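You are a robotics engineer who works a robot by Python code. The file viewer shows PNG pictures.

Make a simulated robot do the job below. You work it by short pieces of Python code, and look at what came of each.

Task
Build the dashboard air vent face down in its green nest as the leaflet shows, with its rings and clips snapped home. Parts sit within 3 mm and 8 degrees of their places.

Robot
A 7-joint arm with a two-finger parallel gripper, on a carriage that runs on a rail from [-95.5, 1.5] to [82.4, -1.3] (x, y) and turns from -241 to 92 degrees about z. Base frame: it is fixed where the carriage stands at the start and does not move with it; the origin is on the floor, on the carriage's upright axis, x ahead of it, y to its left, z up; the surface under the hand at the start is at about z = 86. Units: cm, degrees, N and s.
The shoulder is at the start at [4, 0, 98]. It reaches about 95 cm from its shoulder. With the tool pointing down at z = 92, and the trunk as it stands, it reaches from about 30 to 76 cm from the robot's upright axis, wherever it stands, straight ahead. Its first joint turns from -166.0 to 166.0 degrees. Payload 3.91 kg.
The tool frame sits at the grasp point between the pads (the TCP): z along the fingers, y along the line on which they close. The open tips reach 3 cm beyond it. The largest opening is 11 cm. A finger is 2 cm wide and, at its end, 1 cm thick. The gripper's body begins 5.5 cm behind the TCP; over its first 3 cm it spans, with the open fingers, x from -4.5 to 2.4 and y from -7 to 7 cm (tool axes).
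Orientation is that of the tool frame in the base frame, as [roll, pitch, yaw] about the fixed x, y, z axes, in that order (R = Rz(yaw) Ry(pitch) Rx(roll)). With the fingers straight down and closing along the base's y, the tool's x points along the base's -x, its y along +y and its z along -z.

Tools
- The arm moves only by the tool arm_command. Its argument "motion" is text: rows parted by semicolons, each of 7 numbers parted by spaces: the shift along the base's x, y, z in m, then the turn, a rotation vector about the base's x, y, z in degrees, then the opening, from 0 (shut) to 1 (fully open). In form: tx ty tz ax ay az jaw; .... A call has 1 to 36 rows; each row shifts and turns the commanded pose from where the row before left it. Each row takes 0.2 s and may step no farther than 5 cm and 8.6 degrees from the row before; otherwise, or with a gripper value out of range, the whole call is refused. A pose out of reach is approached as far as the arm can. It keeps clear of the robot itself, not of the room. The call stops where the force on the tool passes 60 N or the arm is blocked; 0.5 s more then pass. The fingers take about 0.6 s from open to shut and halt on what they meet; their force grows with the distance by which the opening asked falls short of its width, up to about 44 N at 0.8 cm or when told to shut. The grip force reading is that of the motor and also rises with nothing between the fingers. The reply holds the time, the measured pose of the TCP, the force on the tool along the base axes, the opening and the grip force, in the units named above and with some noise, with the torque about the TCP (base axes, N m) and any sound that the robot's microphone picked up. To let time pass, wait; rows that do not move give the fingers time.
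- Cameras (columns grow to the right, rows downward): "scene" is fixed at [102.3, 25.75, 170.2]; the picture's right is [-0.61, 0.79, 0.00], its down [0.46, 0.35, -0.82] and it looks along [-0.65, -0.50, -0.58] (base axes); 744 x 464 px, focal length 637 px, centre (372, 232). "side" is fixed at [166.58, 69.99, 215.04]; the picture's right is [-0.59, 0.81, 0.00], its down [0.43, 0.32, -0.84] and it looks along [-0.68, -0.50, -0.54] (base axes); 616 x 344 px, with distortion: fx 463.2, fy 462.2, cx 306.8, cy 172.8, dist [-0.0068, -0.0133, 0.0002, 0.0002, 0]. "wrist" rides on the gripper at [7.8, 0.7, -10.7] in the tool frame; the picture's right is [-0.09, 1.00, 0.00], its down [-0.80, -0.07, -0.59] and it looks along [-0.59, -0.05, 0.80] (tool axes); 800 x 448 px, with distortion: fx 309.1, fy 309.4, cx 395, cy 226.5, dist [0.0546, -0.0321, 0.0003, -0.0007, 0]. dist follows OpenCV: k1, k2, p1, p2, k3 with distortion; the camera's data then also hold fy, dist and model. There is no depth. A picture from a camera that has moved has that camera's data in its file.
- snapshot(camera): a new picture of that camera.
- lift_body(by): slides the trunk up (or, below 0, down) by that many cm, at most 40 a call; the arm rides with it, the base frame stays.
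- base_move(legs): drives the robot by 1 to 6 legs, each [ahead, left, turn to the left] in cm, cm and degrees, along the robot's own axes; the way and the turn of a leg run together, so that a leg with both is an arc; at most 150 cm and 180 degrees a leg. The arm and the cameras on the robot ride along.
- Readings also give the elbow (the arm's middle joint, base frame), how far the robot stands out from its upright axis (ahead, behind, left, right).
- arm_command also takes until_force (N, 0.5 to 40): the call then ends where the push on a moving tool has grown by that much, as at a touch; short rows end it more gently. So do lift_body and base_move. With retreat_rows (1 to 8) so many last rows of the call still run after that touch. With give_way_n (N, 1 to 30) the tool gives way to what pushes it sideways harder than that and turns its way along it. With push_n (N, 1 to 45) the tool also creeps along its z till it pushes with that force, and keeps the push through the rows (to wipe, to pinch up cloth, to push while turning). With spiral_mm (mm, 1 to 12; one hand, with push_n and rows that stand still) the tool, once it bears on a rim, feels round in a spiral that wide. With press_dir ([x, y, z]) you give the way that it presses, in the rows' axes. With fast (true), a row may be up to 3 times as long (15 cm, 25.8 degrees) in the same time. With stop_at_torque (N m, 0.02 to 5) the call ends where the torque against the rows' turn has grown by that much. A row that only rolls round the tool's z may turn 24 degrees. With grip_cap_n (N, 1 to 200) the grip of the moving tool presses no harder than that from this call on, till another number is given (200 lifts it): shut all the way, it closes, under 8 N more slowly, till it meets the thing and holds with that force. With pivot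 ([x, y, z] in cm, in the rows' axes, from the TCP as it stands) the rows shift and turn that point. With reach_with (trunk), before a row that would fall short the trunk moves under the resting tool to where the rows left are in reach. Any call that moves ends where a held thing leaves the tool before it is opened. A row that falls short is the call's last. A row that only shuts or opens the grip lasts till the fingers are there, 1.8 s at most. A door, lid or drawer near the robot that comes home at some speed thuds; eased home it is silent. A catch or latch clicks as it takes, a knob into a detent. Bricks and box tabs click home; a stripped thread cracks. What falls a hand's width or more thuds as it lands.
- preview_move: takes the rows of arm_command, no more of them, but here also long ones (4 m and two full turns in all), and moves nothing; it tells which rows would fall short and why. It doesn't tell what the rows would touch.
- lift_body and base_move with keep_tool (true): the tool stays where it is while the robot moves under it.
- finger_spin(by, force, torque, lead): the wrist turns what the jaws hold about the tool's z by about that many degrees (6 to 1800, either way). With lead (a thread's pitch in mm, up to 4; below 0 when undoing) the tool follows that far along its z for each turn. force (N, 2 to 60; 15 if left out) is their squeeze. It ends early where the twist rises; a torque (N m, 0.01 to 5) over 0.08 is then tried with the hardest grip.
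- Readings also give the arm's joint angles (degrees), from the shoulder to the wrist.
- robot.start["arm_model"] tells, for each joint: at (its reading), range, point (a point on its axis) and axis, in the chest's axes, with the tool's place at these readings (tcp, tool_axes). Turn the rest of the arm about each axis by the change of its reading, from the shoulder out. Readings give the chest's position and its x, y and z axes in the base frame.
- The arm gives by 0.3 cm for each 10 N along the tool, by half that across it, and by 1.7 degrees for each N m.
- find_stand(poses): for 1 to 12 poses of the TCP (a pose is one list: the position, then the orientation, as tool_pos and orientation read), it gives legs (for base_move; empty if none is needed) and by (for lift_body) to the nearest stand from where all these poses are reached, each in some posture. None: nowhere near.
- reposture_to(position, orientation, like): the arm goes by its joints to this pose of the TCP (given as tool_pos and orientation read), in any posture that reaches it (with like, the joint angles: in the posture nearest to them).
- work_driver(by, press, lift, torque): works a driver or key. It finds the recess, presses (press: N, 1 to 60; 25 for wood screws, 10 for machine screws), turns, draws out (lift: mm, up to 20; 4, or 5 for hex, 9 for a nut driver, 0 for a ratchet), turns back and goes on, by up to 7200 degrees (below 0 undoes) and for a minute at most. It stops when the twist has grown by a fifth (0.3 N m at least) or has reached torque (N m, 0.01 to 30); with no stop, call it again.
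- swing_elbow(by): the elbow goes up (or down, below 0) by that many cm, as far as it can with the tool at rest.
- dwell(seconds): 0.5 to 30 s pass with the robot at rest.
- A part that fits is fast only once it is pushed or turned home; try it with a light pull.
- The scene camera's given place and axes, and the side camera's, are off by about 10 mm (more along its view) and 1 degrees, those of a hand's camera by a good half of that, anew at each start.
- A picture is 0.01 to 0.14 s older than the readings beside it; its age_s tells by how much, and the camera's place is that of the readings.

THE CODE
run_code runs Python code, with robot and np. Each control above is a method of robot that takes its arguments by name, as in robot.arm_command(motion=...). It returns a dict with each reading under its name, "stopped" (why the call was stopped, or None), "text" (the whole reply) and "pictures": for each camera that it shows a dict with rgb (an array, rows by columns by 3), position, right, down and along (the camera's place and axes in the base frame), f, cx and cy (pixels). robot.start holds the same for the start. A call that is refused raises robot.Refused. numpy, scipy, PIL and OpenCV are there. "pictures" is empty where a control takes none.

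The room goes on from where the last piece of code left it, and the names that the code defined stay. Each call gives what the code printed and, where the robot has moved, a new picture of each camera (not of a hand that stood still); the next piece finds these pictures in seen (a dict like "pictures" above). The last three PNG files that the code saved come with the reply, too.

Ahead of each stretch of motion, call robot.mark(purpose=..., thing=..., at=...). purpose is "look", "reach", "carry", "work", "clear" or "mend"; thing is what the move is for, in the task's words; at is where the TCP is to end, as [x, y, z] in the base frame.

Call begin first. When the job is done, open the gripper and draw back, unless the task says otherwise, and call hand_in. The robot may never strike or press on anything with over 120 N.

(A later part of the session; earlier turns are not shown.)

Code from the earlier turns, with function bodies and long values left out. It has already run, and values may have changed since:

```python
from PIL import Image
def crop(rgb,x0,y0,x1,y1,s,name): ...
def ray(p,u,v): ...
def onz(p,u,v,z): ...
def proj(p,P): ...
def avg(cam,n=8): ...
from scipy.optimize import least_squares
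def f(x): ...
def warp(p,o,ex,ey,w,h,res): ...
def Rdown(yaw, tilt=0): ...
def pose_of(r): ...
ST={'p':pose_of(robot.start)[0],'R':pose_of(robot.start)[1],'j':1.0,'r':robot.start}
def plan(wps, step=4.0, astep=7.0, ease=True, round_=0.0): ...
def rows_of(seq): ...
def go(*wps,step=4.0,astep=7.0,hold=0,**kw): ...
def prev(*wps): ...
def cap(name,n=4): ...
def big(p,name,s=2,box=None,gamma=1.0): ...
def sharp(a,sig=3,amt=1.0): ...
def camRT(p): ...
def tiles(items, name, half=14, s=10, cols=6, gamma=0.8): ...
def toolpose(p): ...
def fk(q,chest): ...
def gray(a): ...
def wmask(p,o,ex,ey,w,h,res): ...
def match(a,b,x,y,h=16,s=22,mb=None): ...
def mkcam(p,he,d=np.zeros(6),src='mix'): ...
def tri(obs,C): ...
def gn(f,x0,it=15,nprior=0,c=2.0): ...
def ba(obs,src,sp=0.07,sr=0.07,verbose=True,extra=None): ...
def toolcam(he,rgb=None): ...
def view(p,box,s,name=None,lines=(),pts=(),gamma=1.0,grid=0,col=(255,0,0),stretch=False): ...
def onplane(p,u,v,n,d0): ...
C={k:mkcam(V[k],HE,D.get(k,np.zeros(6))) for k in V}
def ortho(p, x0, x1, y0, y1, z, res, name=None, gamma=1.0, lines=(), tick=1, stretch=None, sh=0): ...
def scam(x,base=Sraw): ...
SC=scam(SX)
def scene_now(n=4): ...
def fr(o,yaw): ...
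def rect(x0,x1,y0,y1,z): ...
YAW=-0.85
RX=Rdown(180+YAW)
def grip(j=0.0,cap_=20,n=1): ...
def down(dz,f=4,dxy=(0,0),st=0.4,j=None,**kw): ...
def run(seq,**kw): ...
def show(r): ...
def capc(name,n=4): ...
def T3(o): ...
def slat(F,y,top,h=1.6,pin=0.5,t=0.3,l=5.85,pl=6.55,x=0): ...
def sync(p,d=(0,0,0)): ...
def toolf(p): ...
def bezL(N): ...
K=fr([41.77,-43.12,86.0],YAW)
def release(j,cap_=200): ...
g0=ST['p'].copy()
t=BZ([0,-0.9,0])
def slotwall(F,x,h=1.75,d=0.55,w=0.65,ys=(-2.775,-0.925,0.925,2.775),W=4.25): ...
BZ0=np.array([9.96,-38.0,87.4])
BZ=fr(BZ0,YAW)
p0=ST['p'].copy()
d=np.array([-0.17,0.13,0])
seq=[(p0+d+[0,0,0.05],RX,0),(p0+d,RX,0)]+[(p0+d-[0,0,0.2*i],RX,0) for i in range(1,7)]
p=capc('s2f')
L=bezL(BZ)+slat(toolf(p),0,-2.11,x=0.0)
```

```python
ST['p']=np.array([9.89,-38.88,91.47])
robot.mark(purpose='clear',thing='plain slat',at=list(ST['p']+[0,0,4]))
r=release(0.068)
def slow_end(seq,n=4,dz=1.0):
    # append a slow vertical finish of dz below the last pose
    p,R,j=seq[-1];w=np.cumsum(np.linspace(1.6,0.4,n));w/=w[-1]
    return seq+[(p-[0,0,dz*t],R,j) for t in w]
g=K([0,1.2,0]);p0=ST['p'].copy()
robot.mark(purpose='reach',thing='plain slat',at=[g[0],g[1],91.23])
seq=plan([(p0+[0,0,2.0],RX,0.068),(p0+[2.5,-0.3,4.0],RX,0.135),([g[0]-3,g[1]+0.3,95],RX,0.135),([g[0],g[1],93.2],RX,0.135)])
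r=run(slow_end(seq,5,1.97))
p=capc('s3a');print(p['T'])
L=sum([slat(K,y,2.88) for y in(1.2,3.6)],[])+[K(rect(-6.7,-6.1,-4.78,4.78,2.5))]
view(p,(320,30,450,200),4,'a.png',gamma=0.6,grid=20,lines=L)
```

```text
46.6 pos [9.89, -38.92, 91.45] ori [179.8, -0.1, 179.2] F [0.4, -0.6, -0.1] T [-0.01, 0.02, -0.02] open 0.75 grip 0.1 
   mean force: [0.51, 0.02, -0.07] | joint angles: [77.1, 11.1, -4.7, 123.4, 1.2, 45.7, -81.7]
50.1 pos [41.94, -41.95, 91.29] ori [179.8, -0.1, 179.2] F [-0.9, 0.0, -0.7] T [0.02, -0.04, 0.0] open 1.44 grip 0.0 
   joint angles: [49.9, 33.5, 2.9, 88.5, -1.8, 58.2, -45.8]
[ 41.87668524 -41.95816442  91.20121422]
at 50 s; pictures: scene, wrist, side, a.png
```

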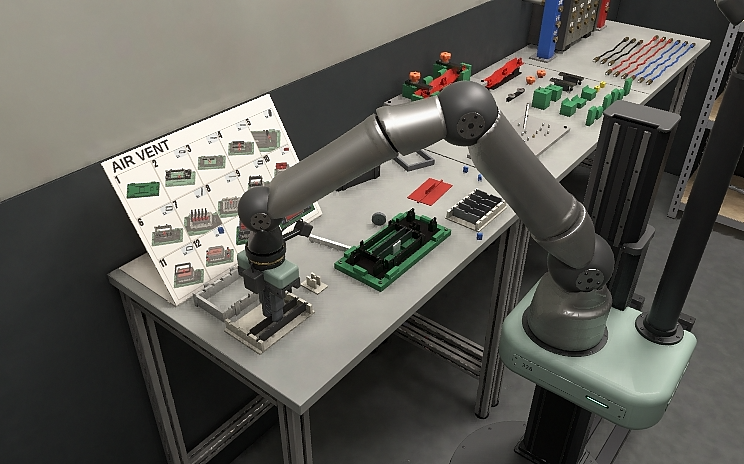

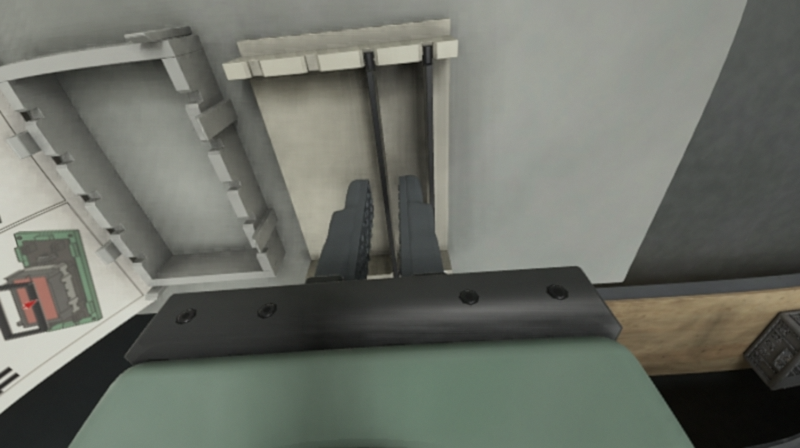

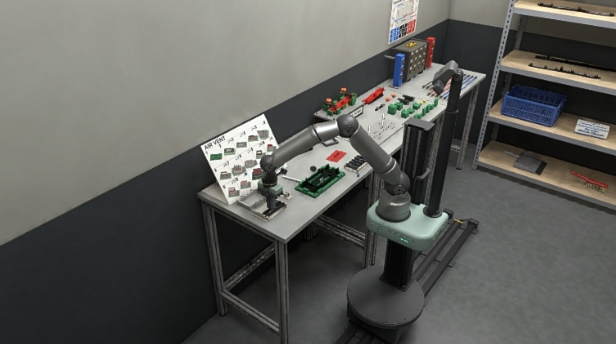

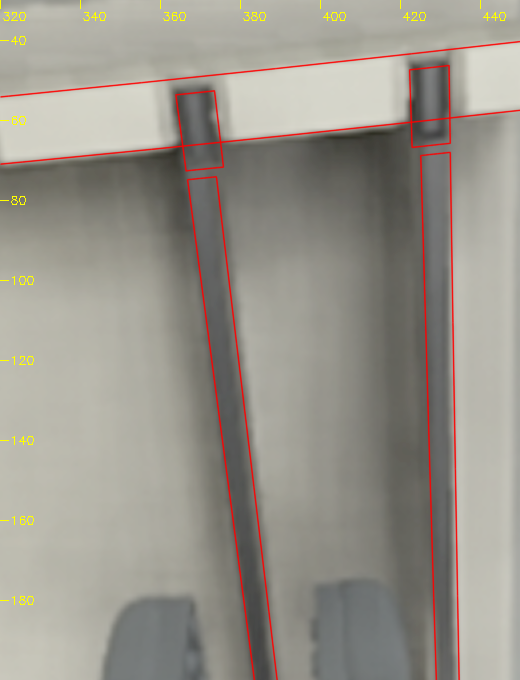

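```python
r=grip(0.0,15)
g0=ST['p'].copy()
t=BZ([0,-2.775,0])+[0.05,0.03,0];print(t)
robot.mark(purpose='carry',thing='plain slat into the bezel',at=[t[0],t[1],92.0])
seq=plan([(g0+[0,0,2.6],RX,0),(g0+[-3,0.2,4.5],RX,0),([t[0]+4,t[1]-0.2,95.8],RX,0),([t[0],t[1],95.2],RX,0)],step=3.5)
r=run(slow_end(seq,6,1.9))
p=capc('s3d');print(p['T'])
def slatview(p,top,x):
    L=bezL(BZ)+slat(toolf(p),0,-top,x=x)
    Image.fromarray(np.hstack([view(p,(330,35,430,105),7,gamma=0.55,grid=20),view(p,(330,35,430,105),7,gamma=0.55,grid=20,lines=L)])).save('a.png')
slatview(p,2.33,-0.12)
```

```text
51.1 pos [41.94, -41.95, 91.29] ori [179.8, -0.1, 179.2] F [-0.1, 0.0, 0.1] T [0.0, 0.0, -0.02] open 0.12 grip 20.8 
   mean force: [0.05, -0.16, -0.06] | joint angles: [49.9, 33.5, 2.9, 88.5, -1.8, 58.2, -45.8]
[  9.96883356 -40.74469464  87.4       ]
55.4 pos [10.05, -40.67, 93.34] ori [179.8, -0.1, 179.2] F [0.2, -0.9, -0.2] T [-0.02, -0.02, 0.0] open 0.12 grip 20.9 
   joint angles: [76.4, 11.9, -5.8, 118.8, 1.5, 49.5, -82.2]
[ 10.05322125 -40.67059587  93.32248269]
at 55 s; pictures: scene, wrist, side, a.png
```

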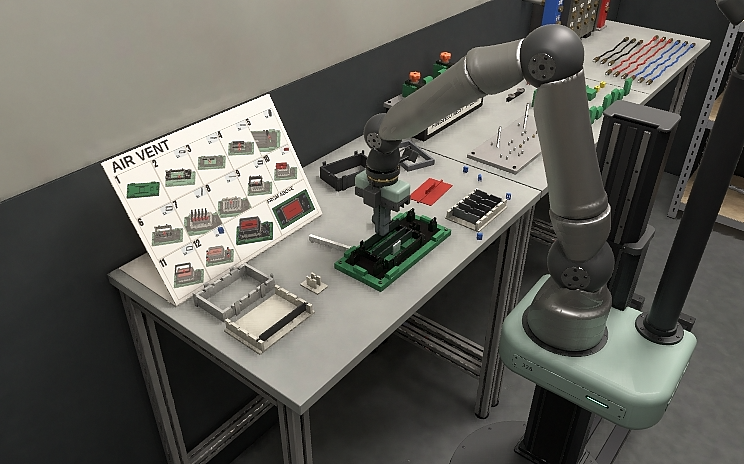

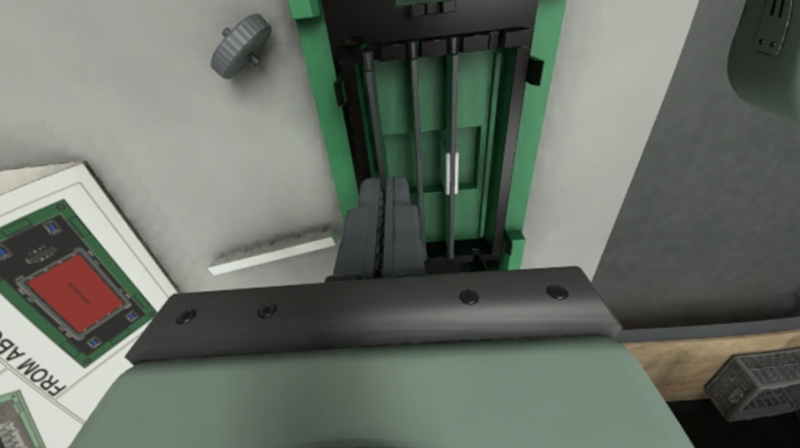

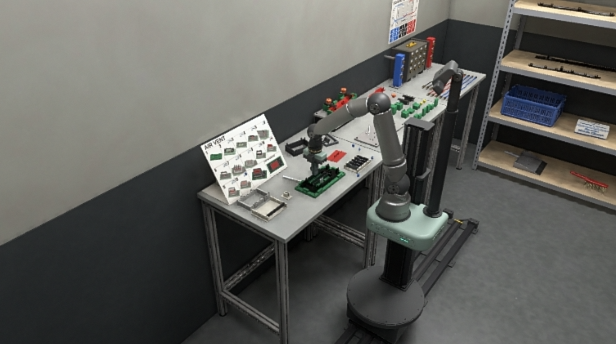

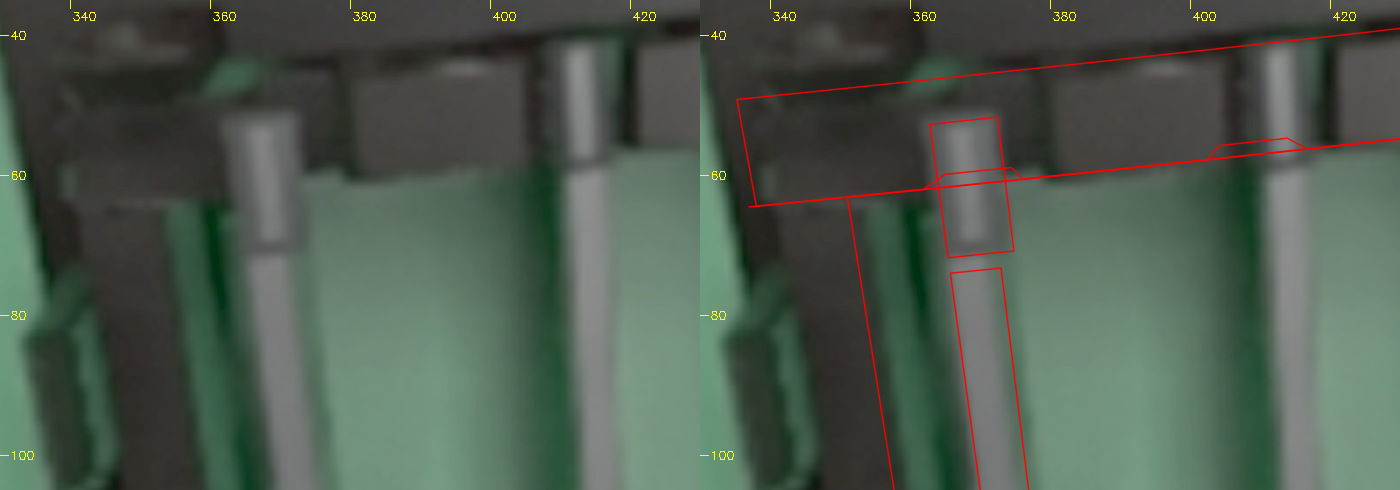

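```python
r=down(1.9,2.5,(0.02,0.09),st=0.2)
p=capc('s3e');print(p['T'],ST['p']);slatview(p,2.33,-0.14)
```

```text
57.5 pos [10.15, -40.77, 92.09] ori [179.8, -0.1, 179.2] F [-0.1, -0.3, -0.1] T [0.04, -0.01, -0.01] open 0.12 grip 21.1 STOP
   joint angles: [76.2, 12.9, -5.8, 119.7, 1.7, 47.7, -82.2] | stopped in row 8: the force on the tool changed by as much as was asked; the commanded pose now lies on the ro
[ 10.0938041  -40.74152324  92.10107258] [  9.98883356 -40.65469464  92.09      ]
at 58 s; pictures: scene, wrist, side, a.png
```

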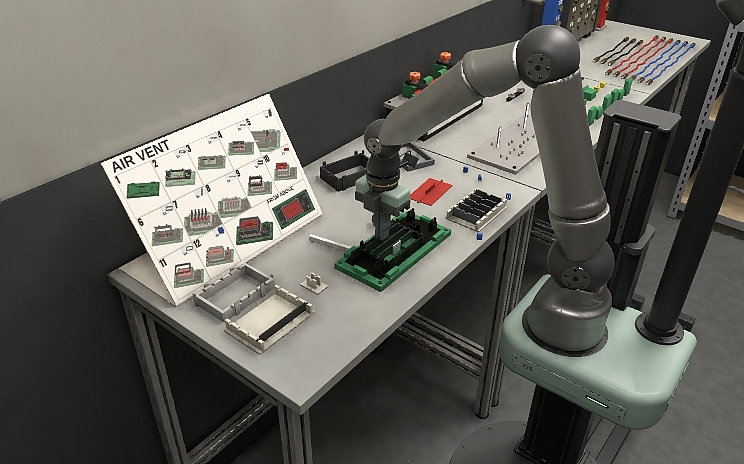

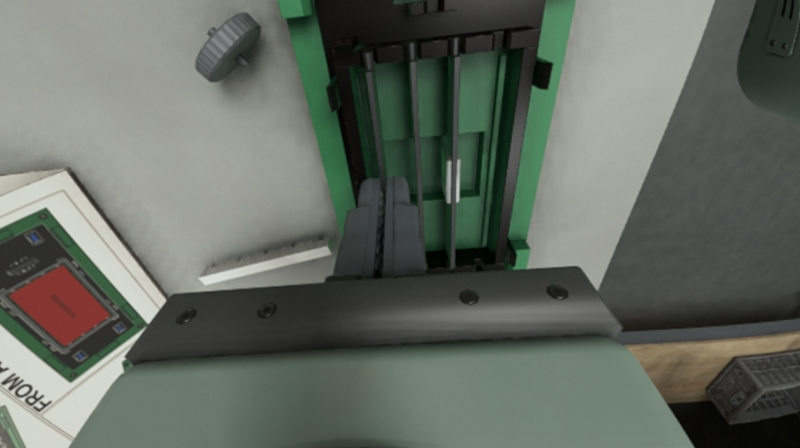

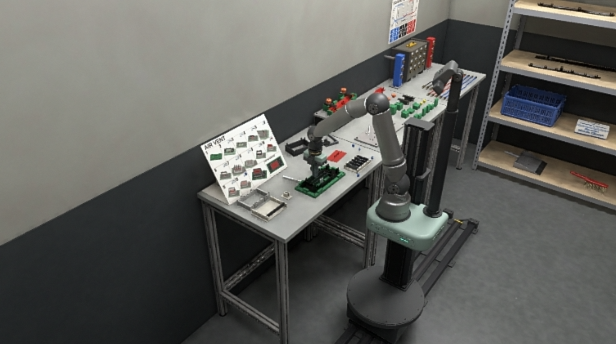

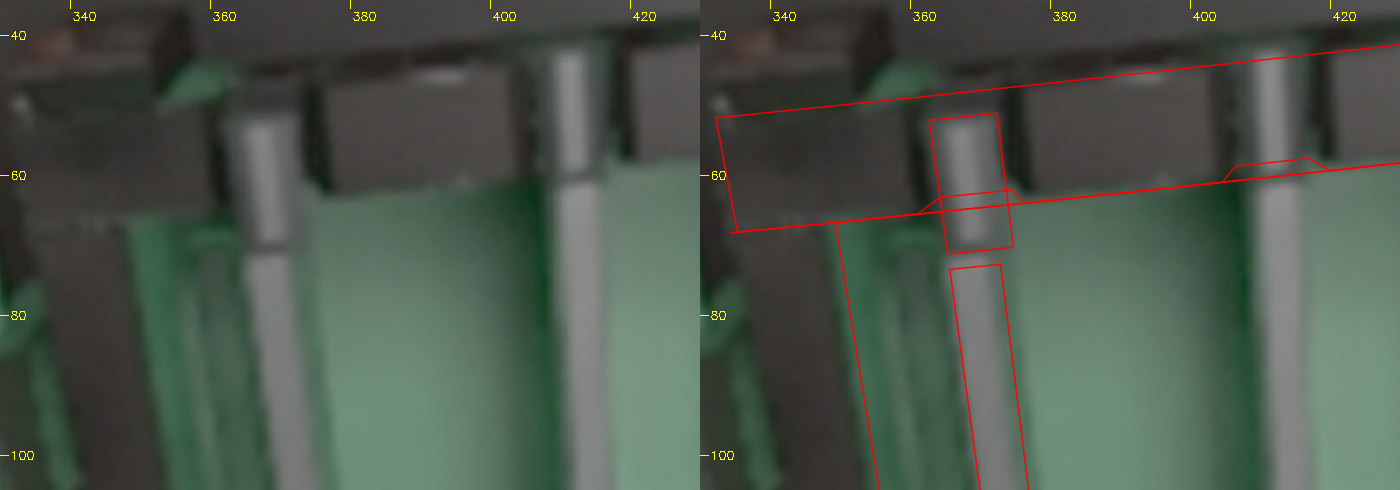

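```python
robot.mark(purpose='clear',thing='plain slat',at=list(ST['p']+[0,0,4]))
r=release(0.075)
p0=ST['p'].copy()
r=go((p0+[0,0,1.6],RX,0.075),step=1.5)
p=capc('s3f');print(p['T'])
view(p,(310,30,520,290),4.5,'a.png',gamma=0.55,grid=20,lines=sum([slat(BZ,y,1.95) for y in(-2.74,-0.915,0.915)],[]))
```

```text
58.1 pos [10.15, -40.77, 92.1] ori [179.8, -0.1, 179.2] F [-0.7, 0.1, 0.0] T [0.02, -0.05, -0.01] open 0.94 grip 0.1 
   mean force: [0.25, -0.02, 0.46] | joint angles: [76.2, 12.9, -5.8, 119.7, 1.7, 47.7, -82.2]
59.0 pos [9.99, -40.57, 93.72] ori [179.9, -0.1, 179.2] F [-1.4, 1.0, 0.5] T [-0.03, 0.0, 0.03] open 0.92 grip 0.1 
   joint angles: [76.1, 11.2, -6.0, 118.8, 1.5, 50.1, -82.1]
[ 10.10766696 -40.58328322  93.74483438]
at 59 s; pictures: scene, wrist, side, a.png
```

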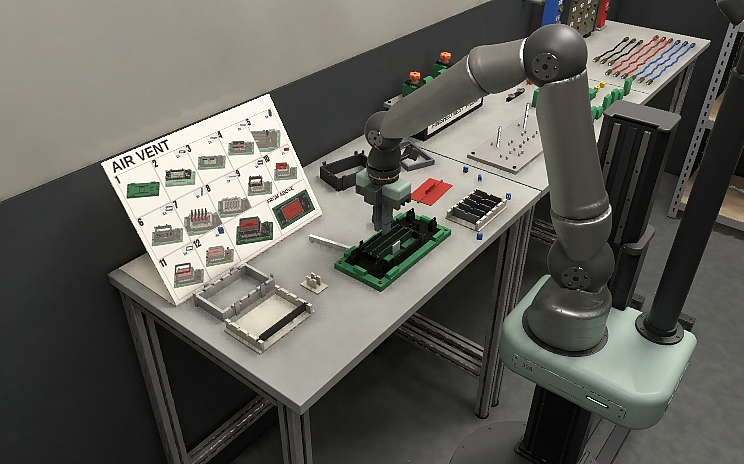

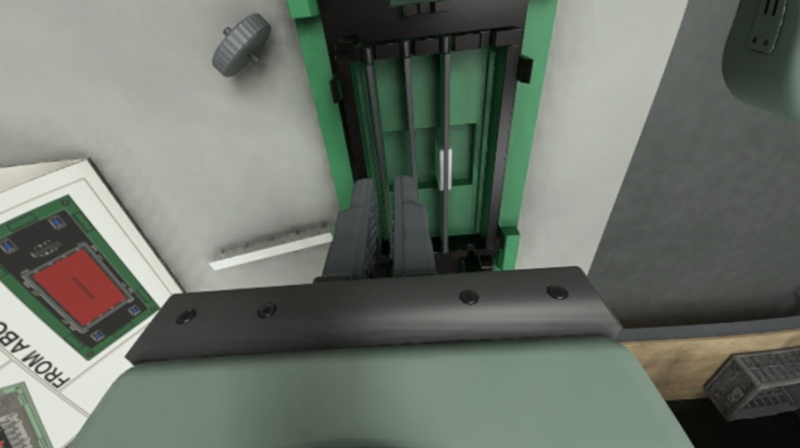

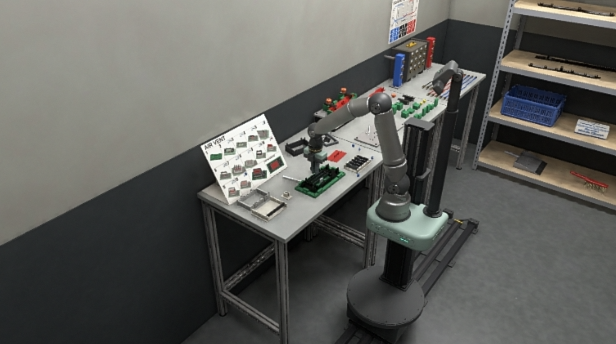

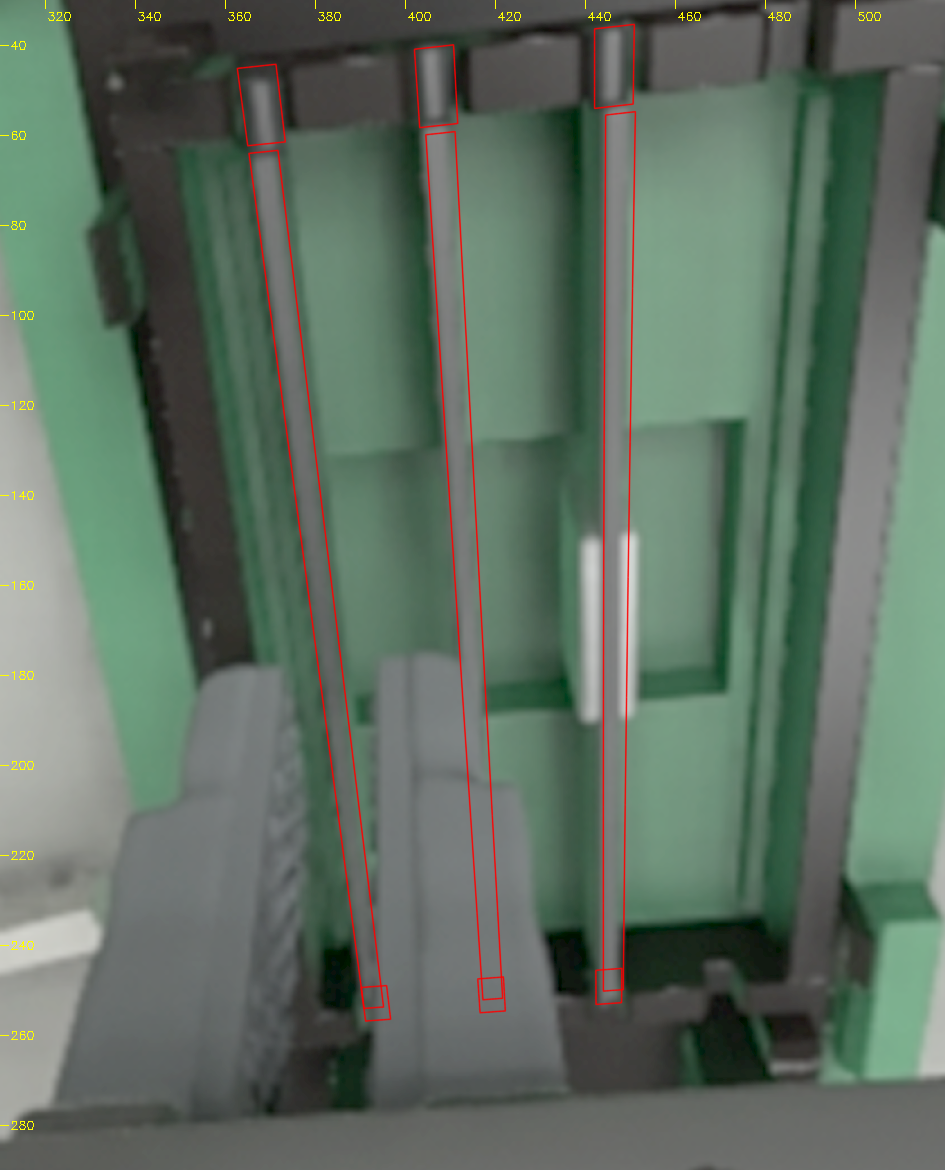

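```python
ST['p']=ST['p']+[0.1,-0.04,0]
g=K([0,3.6,0])-[0.03,0,0];p0=ST['p'].copy()
robot.mark(purpose='reach',thing='plain slat',at=[g[0],g[1],91.3])
seq=plan([(p0+[2.5,0,1.8],RX,0.135),([g[0]-3,g[1],95],RX,0.135),([g[0],g[1],93.2],RX,0.135)])
r=run(slow_end(seq,5,1.9))
p=capc('s4a');print(p['T'])
r=grip(0.0,15)
g0=ST['p'].copy();top=p['T'][2]-88.88
t=BZ([0,2.745,0])+[-0.03,0,0];print(t)
robot.mark(purpose='carry',thing='plain slat into the bezel',at=[t[0],t[1],92.1])
seq=plan([(g0+[0,0,2.6],RX,0),(g0+[-3,0.4,4.7],RX,0),([t[0]+4,t[1]-0.5,96],RX,0),([t[0],t[1],95.2],RX,0)],step=3.5)
r=run(slow_end(seq,6,1.85))
p=capc('s4d');print(p['T'],top)
slatview(p,top,0)
```

```text
62.5 pos [41.77, -39.41, 91.36] ori [179.8, -0.1, 179.2] F [0.0, -0.1, 0.4] T [0.01, 0.02, -0.01] open 1.55 grip 0.0 
   joint angles: [48.0, 30.8, 2.4, 93.0, -1.4, 56.4, -44.4]
[ 41.75112318 -39.40053203  91.32596161]
63.9 pos [41.76, -39.45, 91.4] ori [179.9, -0.1, 179.1] F [0.1, -0.1, -0.6] T [0.0, 0.0, 0.02] open 0.14 grip 15.4 
   mean force: [-0.02, -0.34, 0.05] | joint angles: [48.0, 30.8, 2.4, 92.9, -1.4, 56.5, -44.3]
[  9.9707214  -35.25530206  87.4       ]
68.2 pos [9.8, -35.06, 93.4] ori [179.8, -0.1, 179.1] F [0.3, 0.5, 0.2] T [0.0, 0.02, 0.0] open 0.17 grip 15.0 
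   joint angles: [69.6, 4.5, -11.3, 128.3, 1.1, 47.5, -80.7]
[  9.80475631 -35.04047912  93.35891371] 2.4459616056332436
at 68 s; pictures: scene, wrist, side, a.png
```

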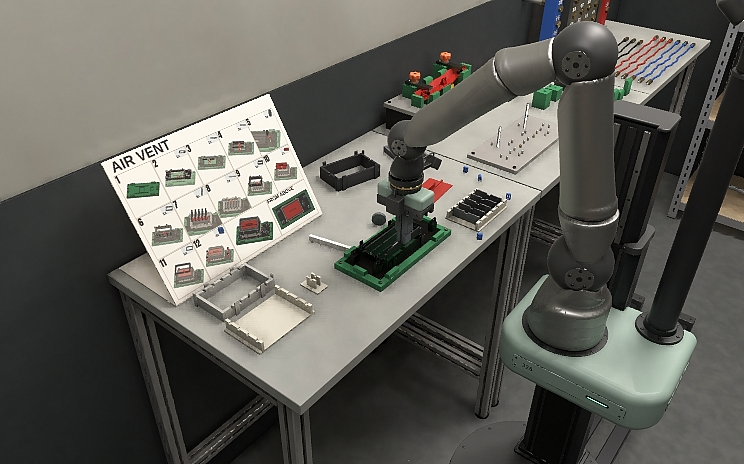

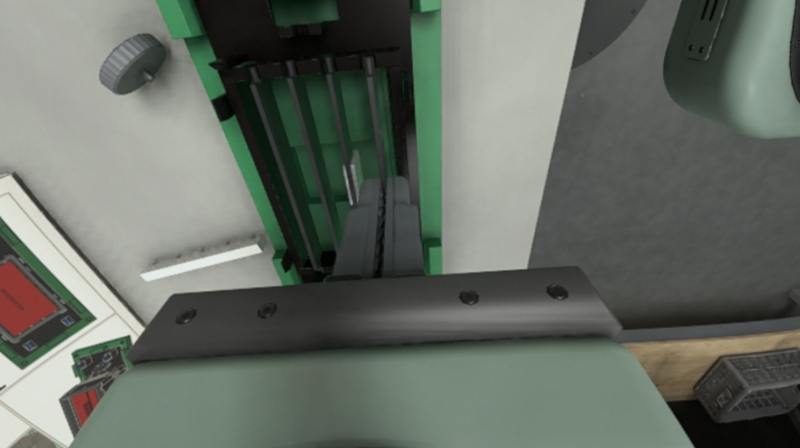

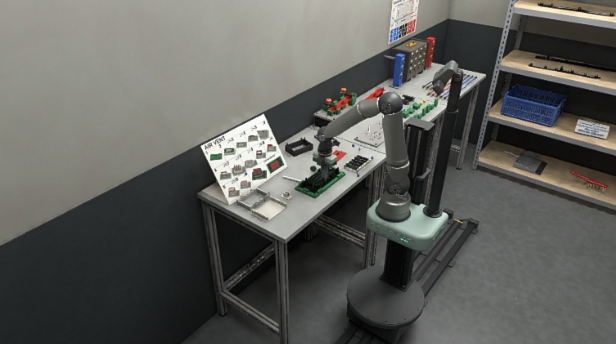

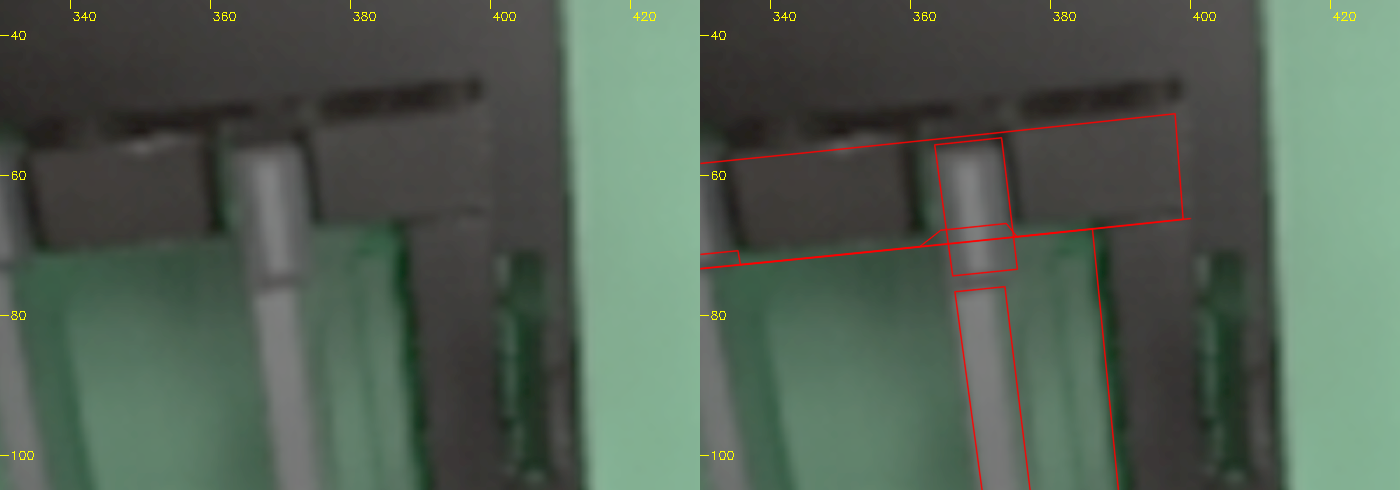

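```python
r=down(0.8,2.5,(0.05,-0.15),st=0.2)
p=capc('s4e');print(p['T'],ST['p']);slatview(p,top,0.04)
```

```text
69.4 pos [10.04, -35.36, 92.62] ori [179.8, -0.1, 179.1] F [-0.1, -0.4, 0.6] T [-0.02, -0.01, 0.01] open 0.17 grip 15.0 
   joint angles: [69.5, 5.7, -11.3, 128.5, 1.4, 46.1, -80.9]
[ 10.0001442  -35.31579929  92.62454859] [ 10.0207214  -35.40530206  92.55      ]
at 69 s; pictures: scene, wrist, side, a.png
```

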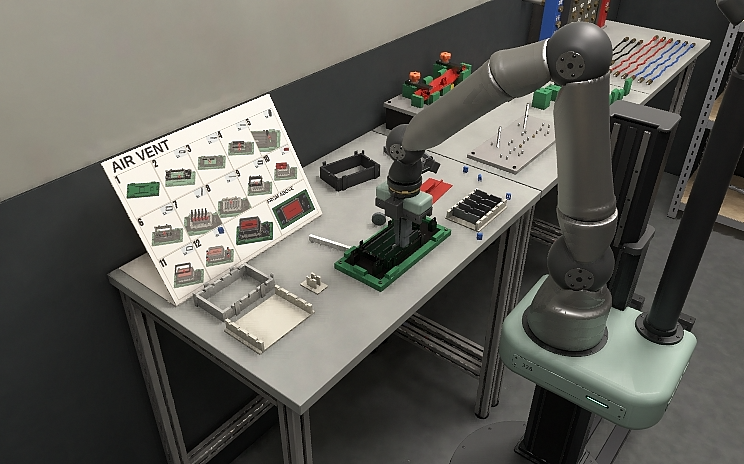

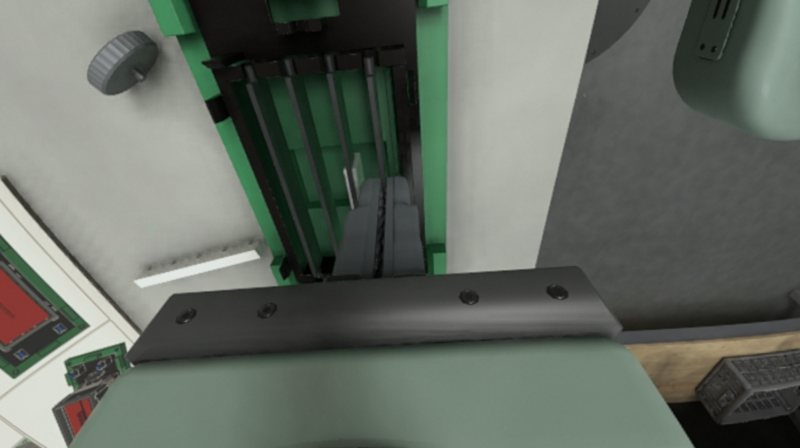

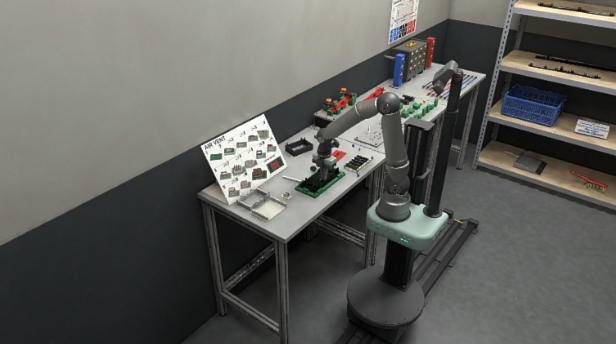

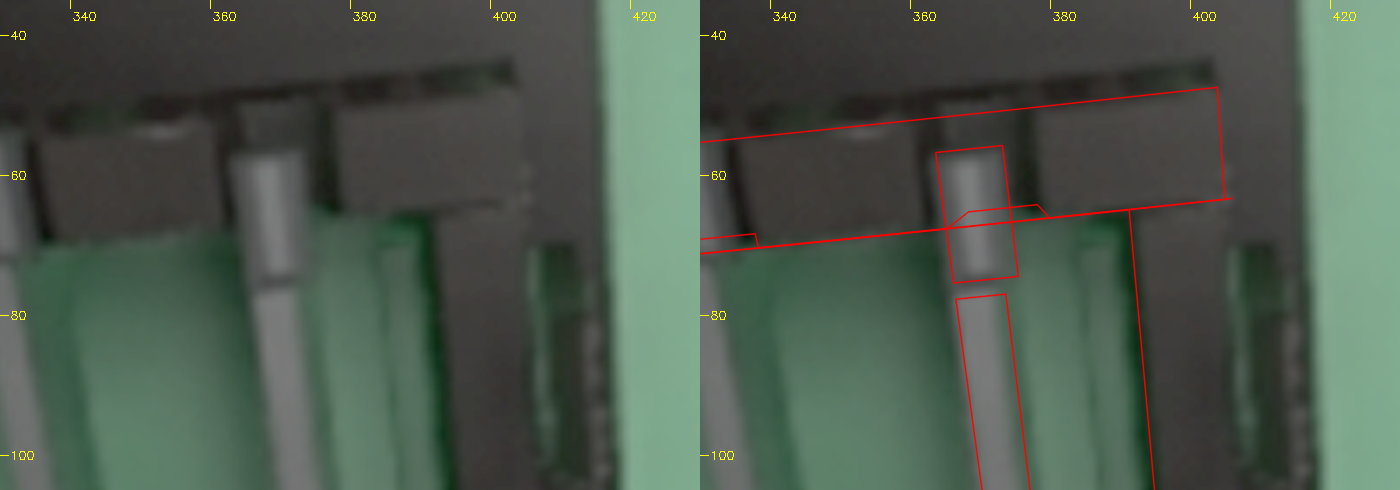

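```python
r=down(0.9,2.5,(-0.06,0.02),st=0.15)
p=capc('s4f');print(p['T'],ST['p']);slatview(p,top,0.04)
# thumbwheel geometry from the views so far
tiles([(k,C[k],*proj(C[k],[3.0,-46.3,87.5])[0]) for k in('nest','bez5','bez6','s2f','s3e','s4e')],'b.png',half=50,s=5,cols=3,gamma=0.8)
```

```text
70.9 pos [9.94, -35.43, 92.21] ori [179.9, -0.1, 179.1] F [-0.2, 0.0, 0.7] T [0.03, -0.01, 0.01] open 0.17 grip 15.1 STOP
   joint angles: [69.6, 6.1, -11.4, 128.9, 1.6, 45.3, -81.2] | stopped in row 5: the force on the tool changed by as much as was asked; the commanded pose now lies on the ro
[  9.88570069 -35.41406254  92.20051203] [  9.9607214  -35.38530206  92.21      ]
at 71 s; pictures: scene, wrist, side, a.png, b.png
```

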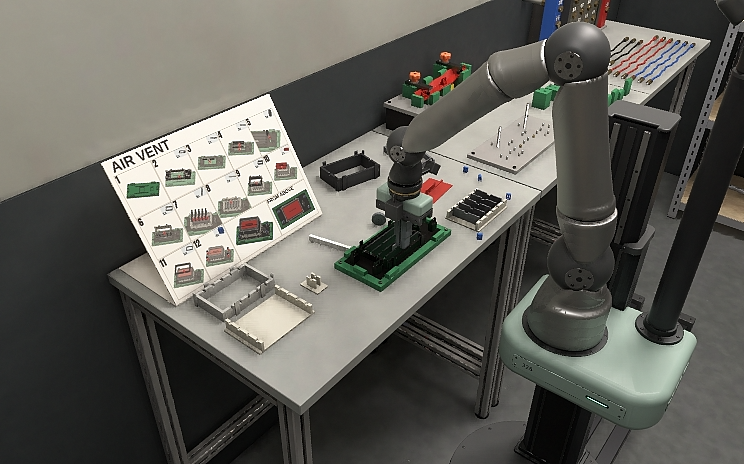

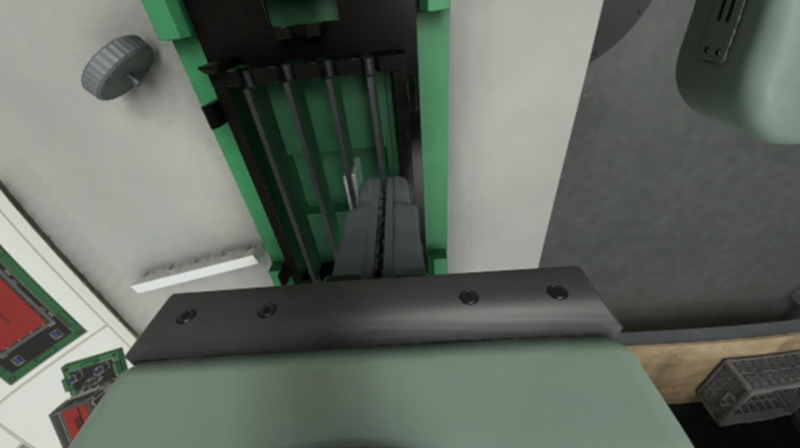

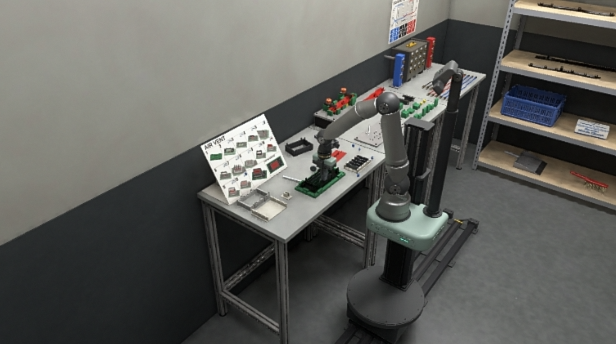

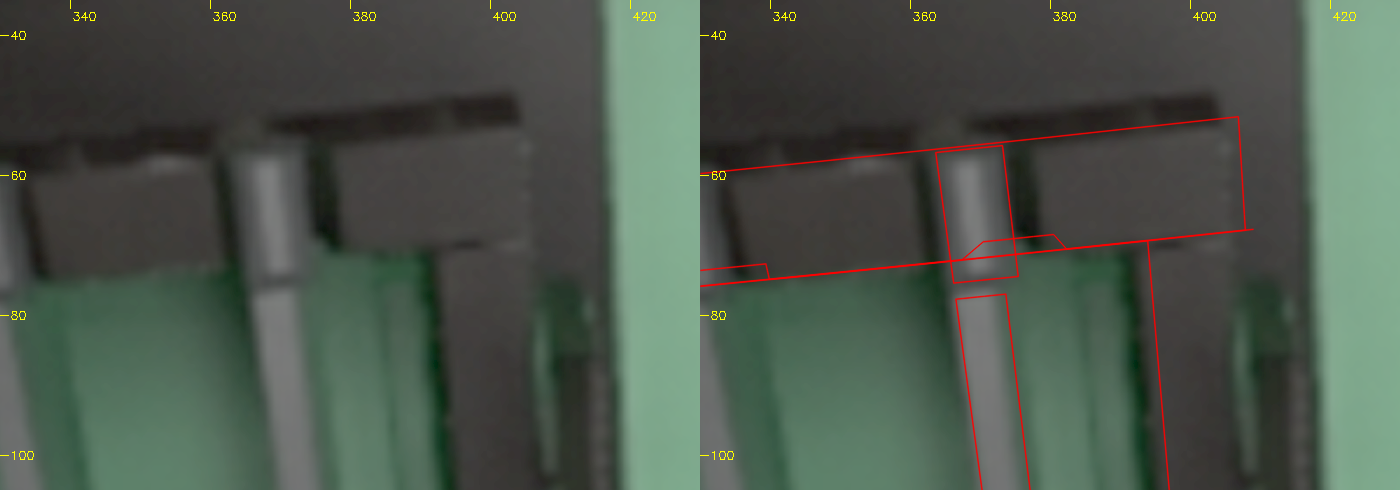

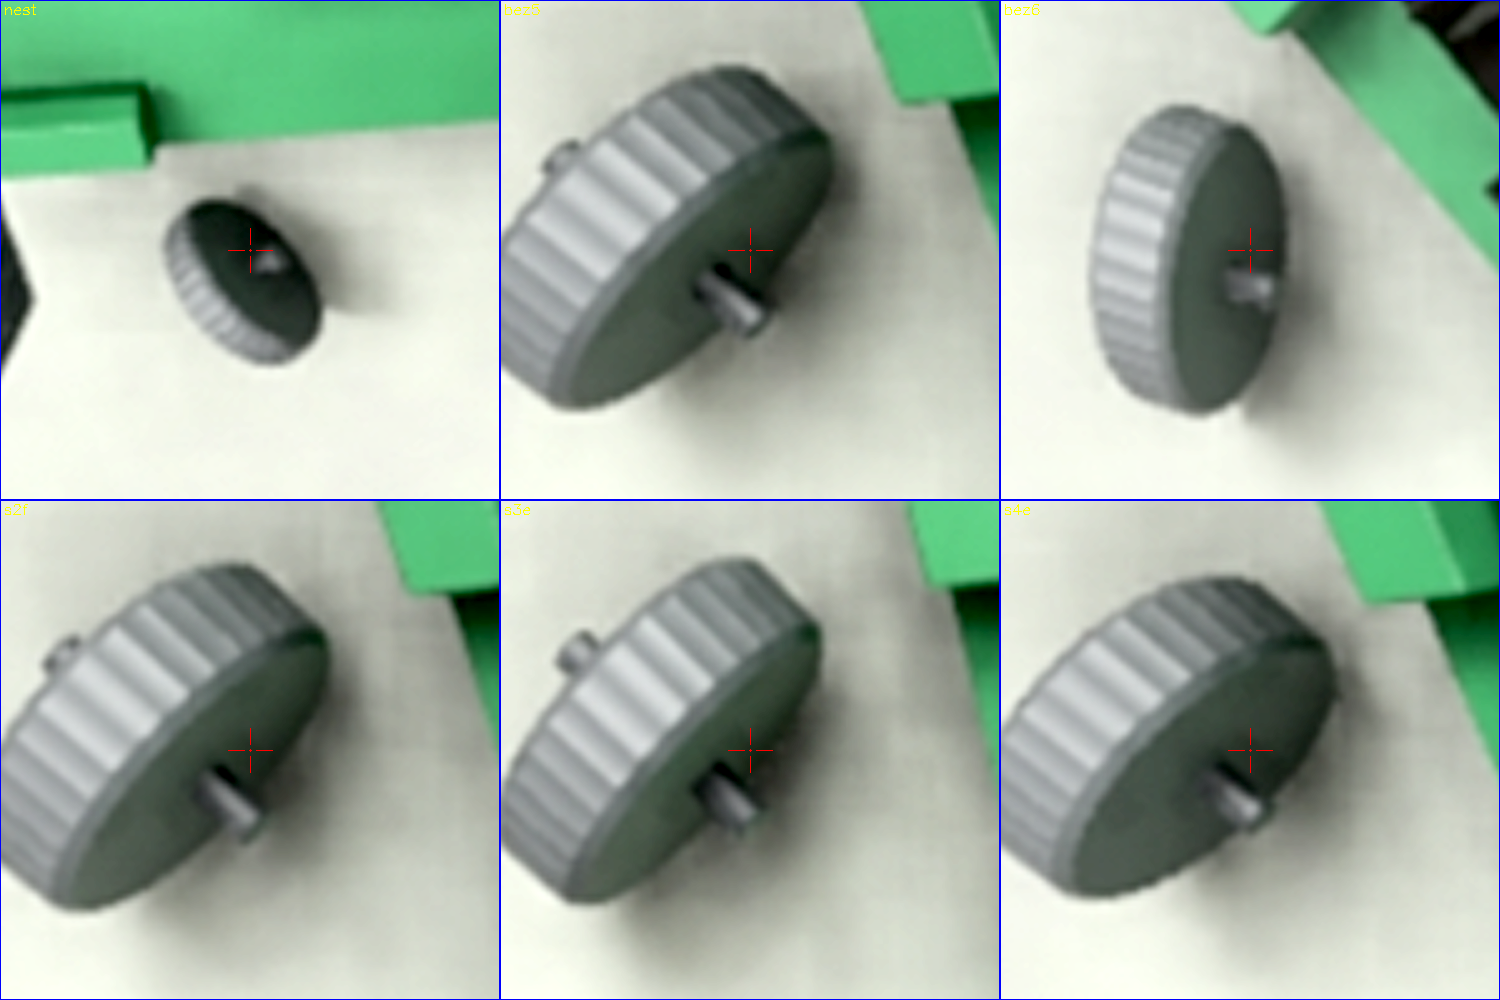

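```python
from scipy.spatial import ConvexHull
sil={'bez6':((1000,0),[(1180,104),(1090,280),(1100,350),(1195,415),(1285,230),(1260,350),(1250,135),(1115,160)],(1268,292)),
's3e':((500,500),[(740,556),(822,640),(800,710),(700,830),(590,905),(540,880),(640,620),(540,730),(780,580)],(745,820)),
's4e':((1000,500),[(1225,575),(1337,680),(1300,765),(1200,858),(1100,898),(1040,870),(1100,630),(1290,608)],(1257,817)),
'nest':((0,0),[(215,198),(164,250),(190,310),(270,365),(322,318),(300,255)],(272,260)),
'bez5':((500,0),[(730,65),(834,165),(800,235),(680,360),(580,410),(620,120)],(755,322))}
th=np.linspace(0,2*np.pi,73)
def wheel(x):
    c=x[:3];a=np.array([np.cos(x[3]),np.sin(x[3]),0]);b=np.array([-a[1],a[0],0])
    ring=x[4]*(np.outer(np.cos(th),b)+np.outer(np.sin(th),[0,0,1]))
    return [c+a*x[5]/2+ring,c-a*x[5]/2+ring,np.array([c-a*x[6],c+a*x[6]])]
def f(x):
    w=wheel(x);o=[]
    for k,(org,pts,ax) in sil.items():
        c0=proj(C[k],[3.0,-46.3,87.5])[0];uv=c0+(np.array(pts)-org-250)/5
        E=ConvexHull(proj(C[k],np.vstack(w[:2]))).equations
        o+=list((uv@E[:,:2].T+E[:,2]).max(1));o+=list(proj(C[k],w[2][1])[0]-(c0+(np.array(ax)-org-250)/5))
    return np.array(o)
s=least_squares(f,[3.0,-46.8,87.6,0.6,1.6,0.9,1.05]);WH=s.x;print(WH.round(2),np.degrees(WH[3]),np.abs(s.fun).mean())
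# bearing posts
def bear(F,x0=-8.45,h=1.45):
    return [F(rect(x0+s*0.6,x0+s*1.0,-0.95,0.95,h)) for s in(1,-1)]+[F(rect(x0-0.55,x0+0.55,-1.55,1.55,0.2))]
B=fr([39.54,-31.7,86.0],YAW)
a=view(C['bez1'],(365,5,440,65),8,gamma=0.55,grid=20,lines=bear(B));b=view(C['bez2'],(315,0,415,60),8,gamma=0.55,grid=20,lines=bear(B))
c=view(SC,(335,298,372,328),16,gamma=0.45,lines=bear(B))
Image.fromarray(np.hstack([a,b,c])).save('a.png')
```

```text
[  2.82 -46.85  87.77   0.6    1.66   0.7    0.83] 34.163175312185956 0.5367989901519022
at 71 s; pictures: a.png
```

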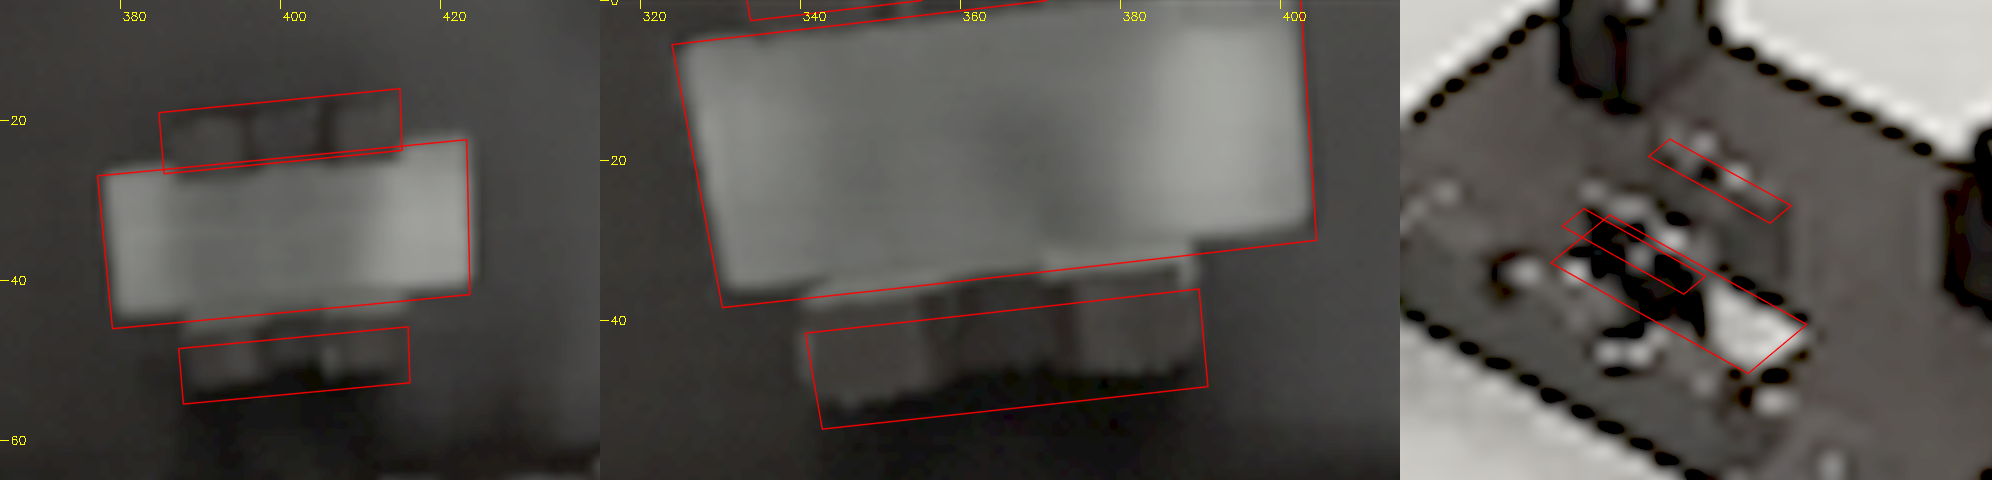

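```python
robot.mark(purpose='clear',thing='plain slat',at=list(ST['p']+[0,0,3]))
r=release(0.075)
p0=ST['p'].copy();RW=Rdown(124.2)
robot.mark(purpose='reach',thing='thumbwheel',at=[2.82,-46.85,91.2])
seq=plan([(p0+[0,0,2.2],RX,0.075),(p0+[-1,-2,3.6],Rdown(172),0.15),([2.82,-46.85,95],RW,0.24)])
r=run(slow_end(seq,4,1.8))
p=capc('w1');print(p['T'])
view(p,(250,0,620,280),3.6,'a.png',gamma=0.6,grid=20,lines=wheel(WH))
view(scene_now(),(330,205,455,295),7,'b.png',gamma=0.5,lines=sum([slat(BZ,y,1.95)[:1] for y in(-2.74,2.74)],[]))
```

```text
71.5 pos [9.94, -35.44, 92.21] ori [179.8, -0.1, 179.1] F [0.5, 0.7, 0.0] T [0.01, 0.0, -0.01] open 0.77 grip 0.0 
   mean force: [0.22, 0.42, 0.29] | joint angles: [69.6, 6.1, -11.4, 128.9, 1.6, 45.3, -81.2]
75.0 pos [2.69, -46.91, 93.28] ori [179.7, -0.1, 124.2] F [-0.3, 0.1, 0.8] T [-0.02, -0.01, 0.0] open 2.68 grip 0.0 
   joint angles: [73.6, 20.3, -21.7, 108.3, 9.3, 53.3, -43.9]
[  2.65350702 -46.83835771  93.29179503]
at 75 s; pictures: scene, wrist, side, a.png, b.png
```

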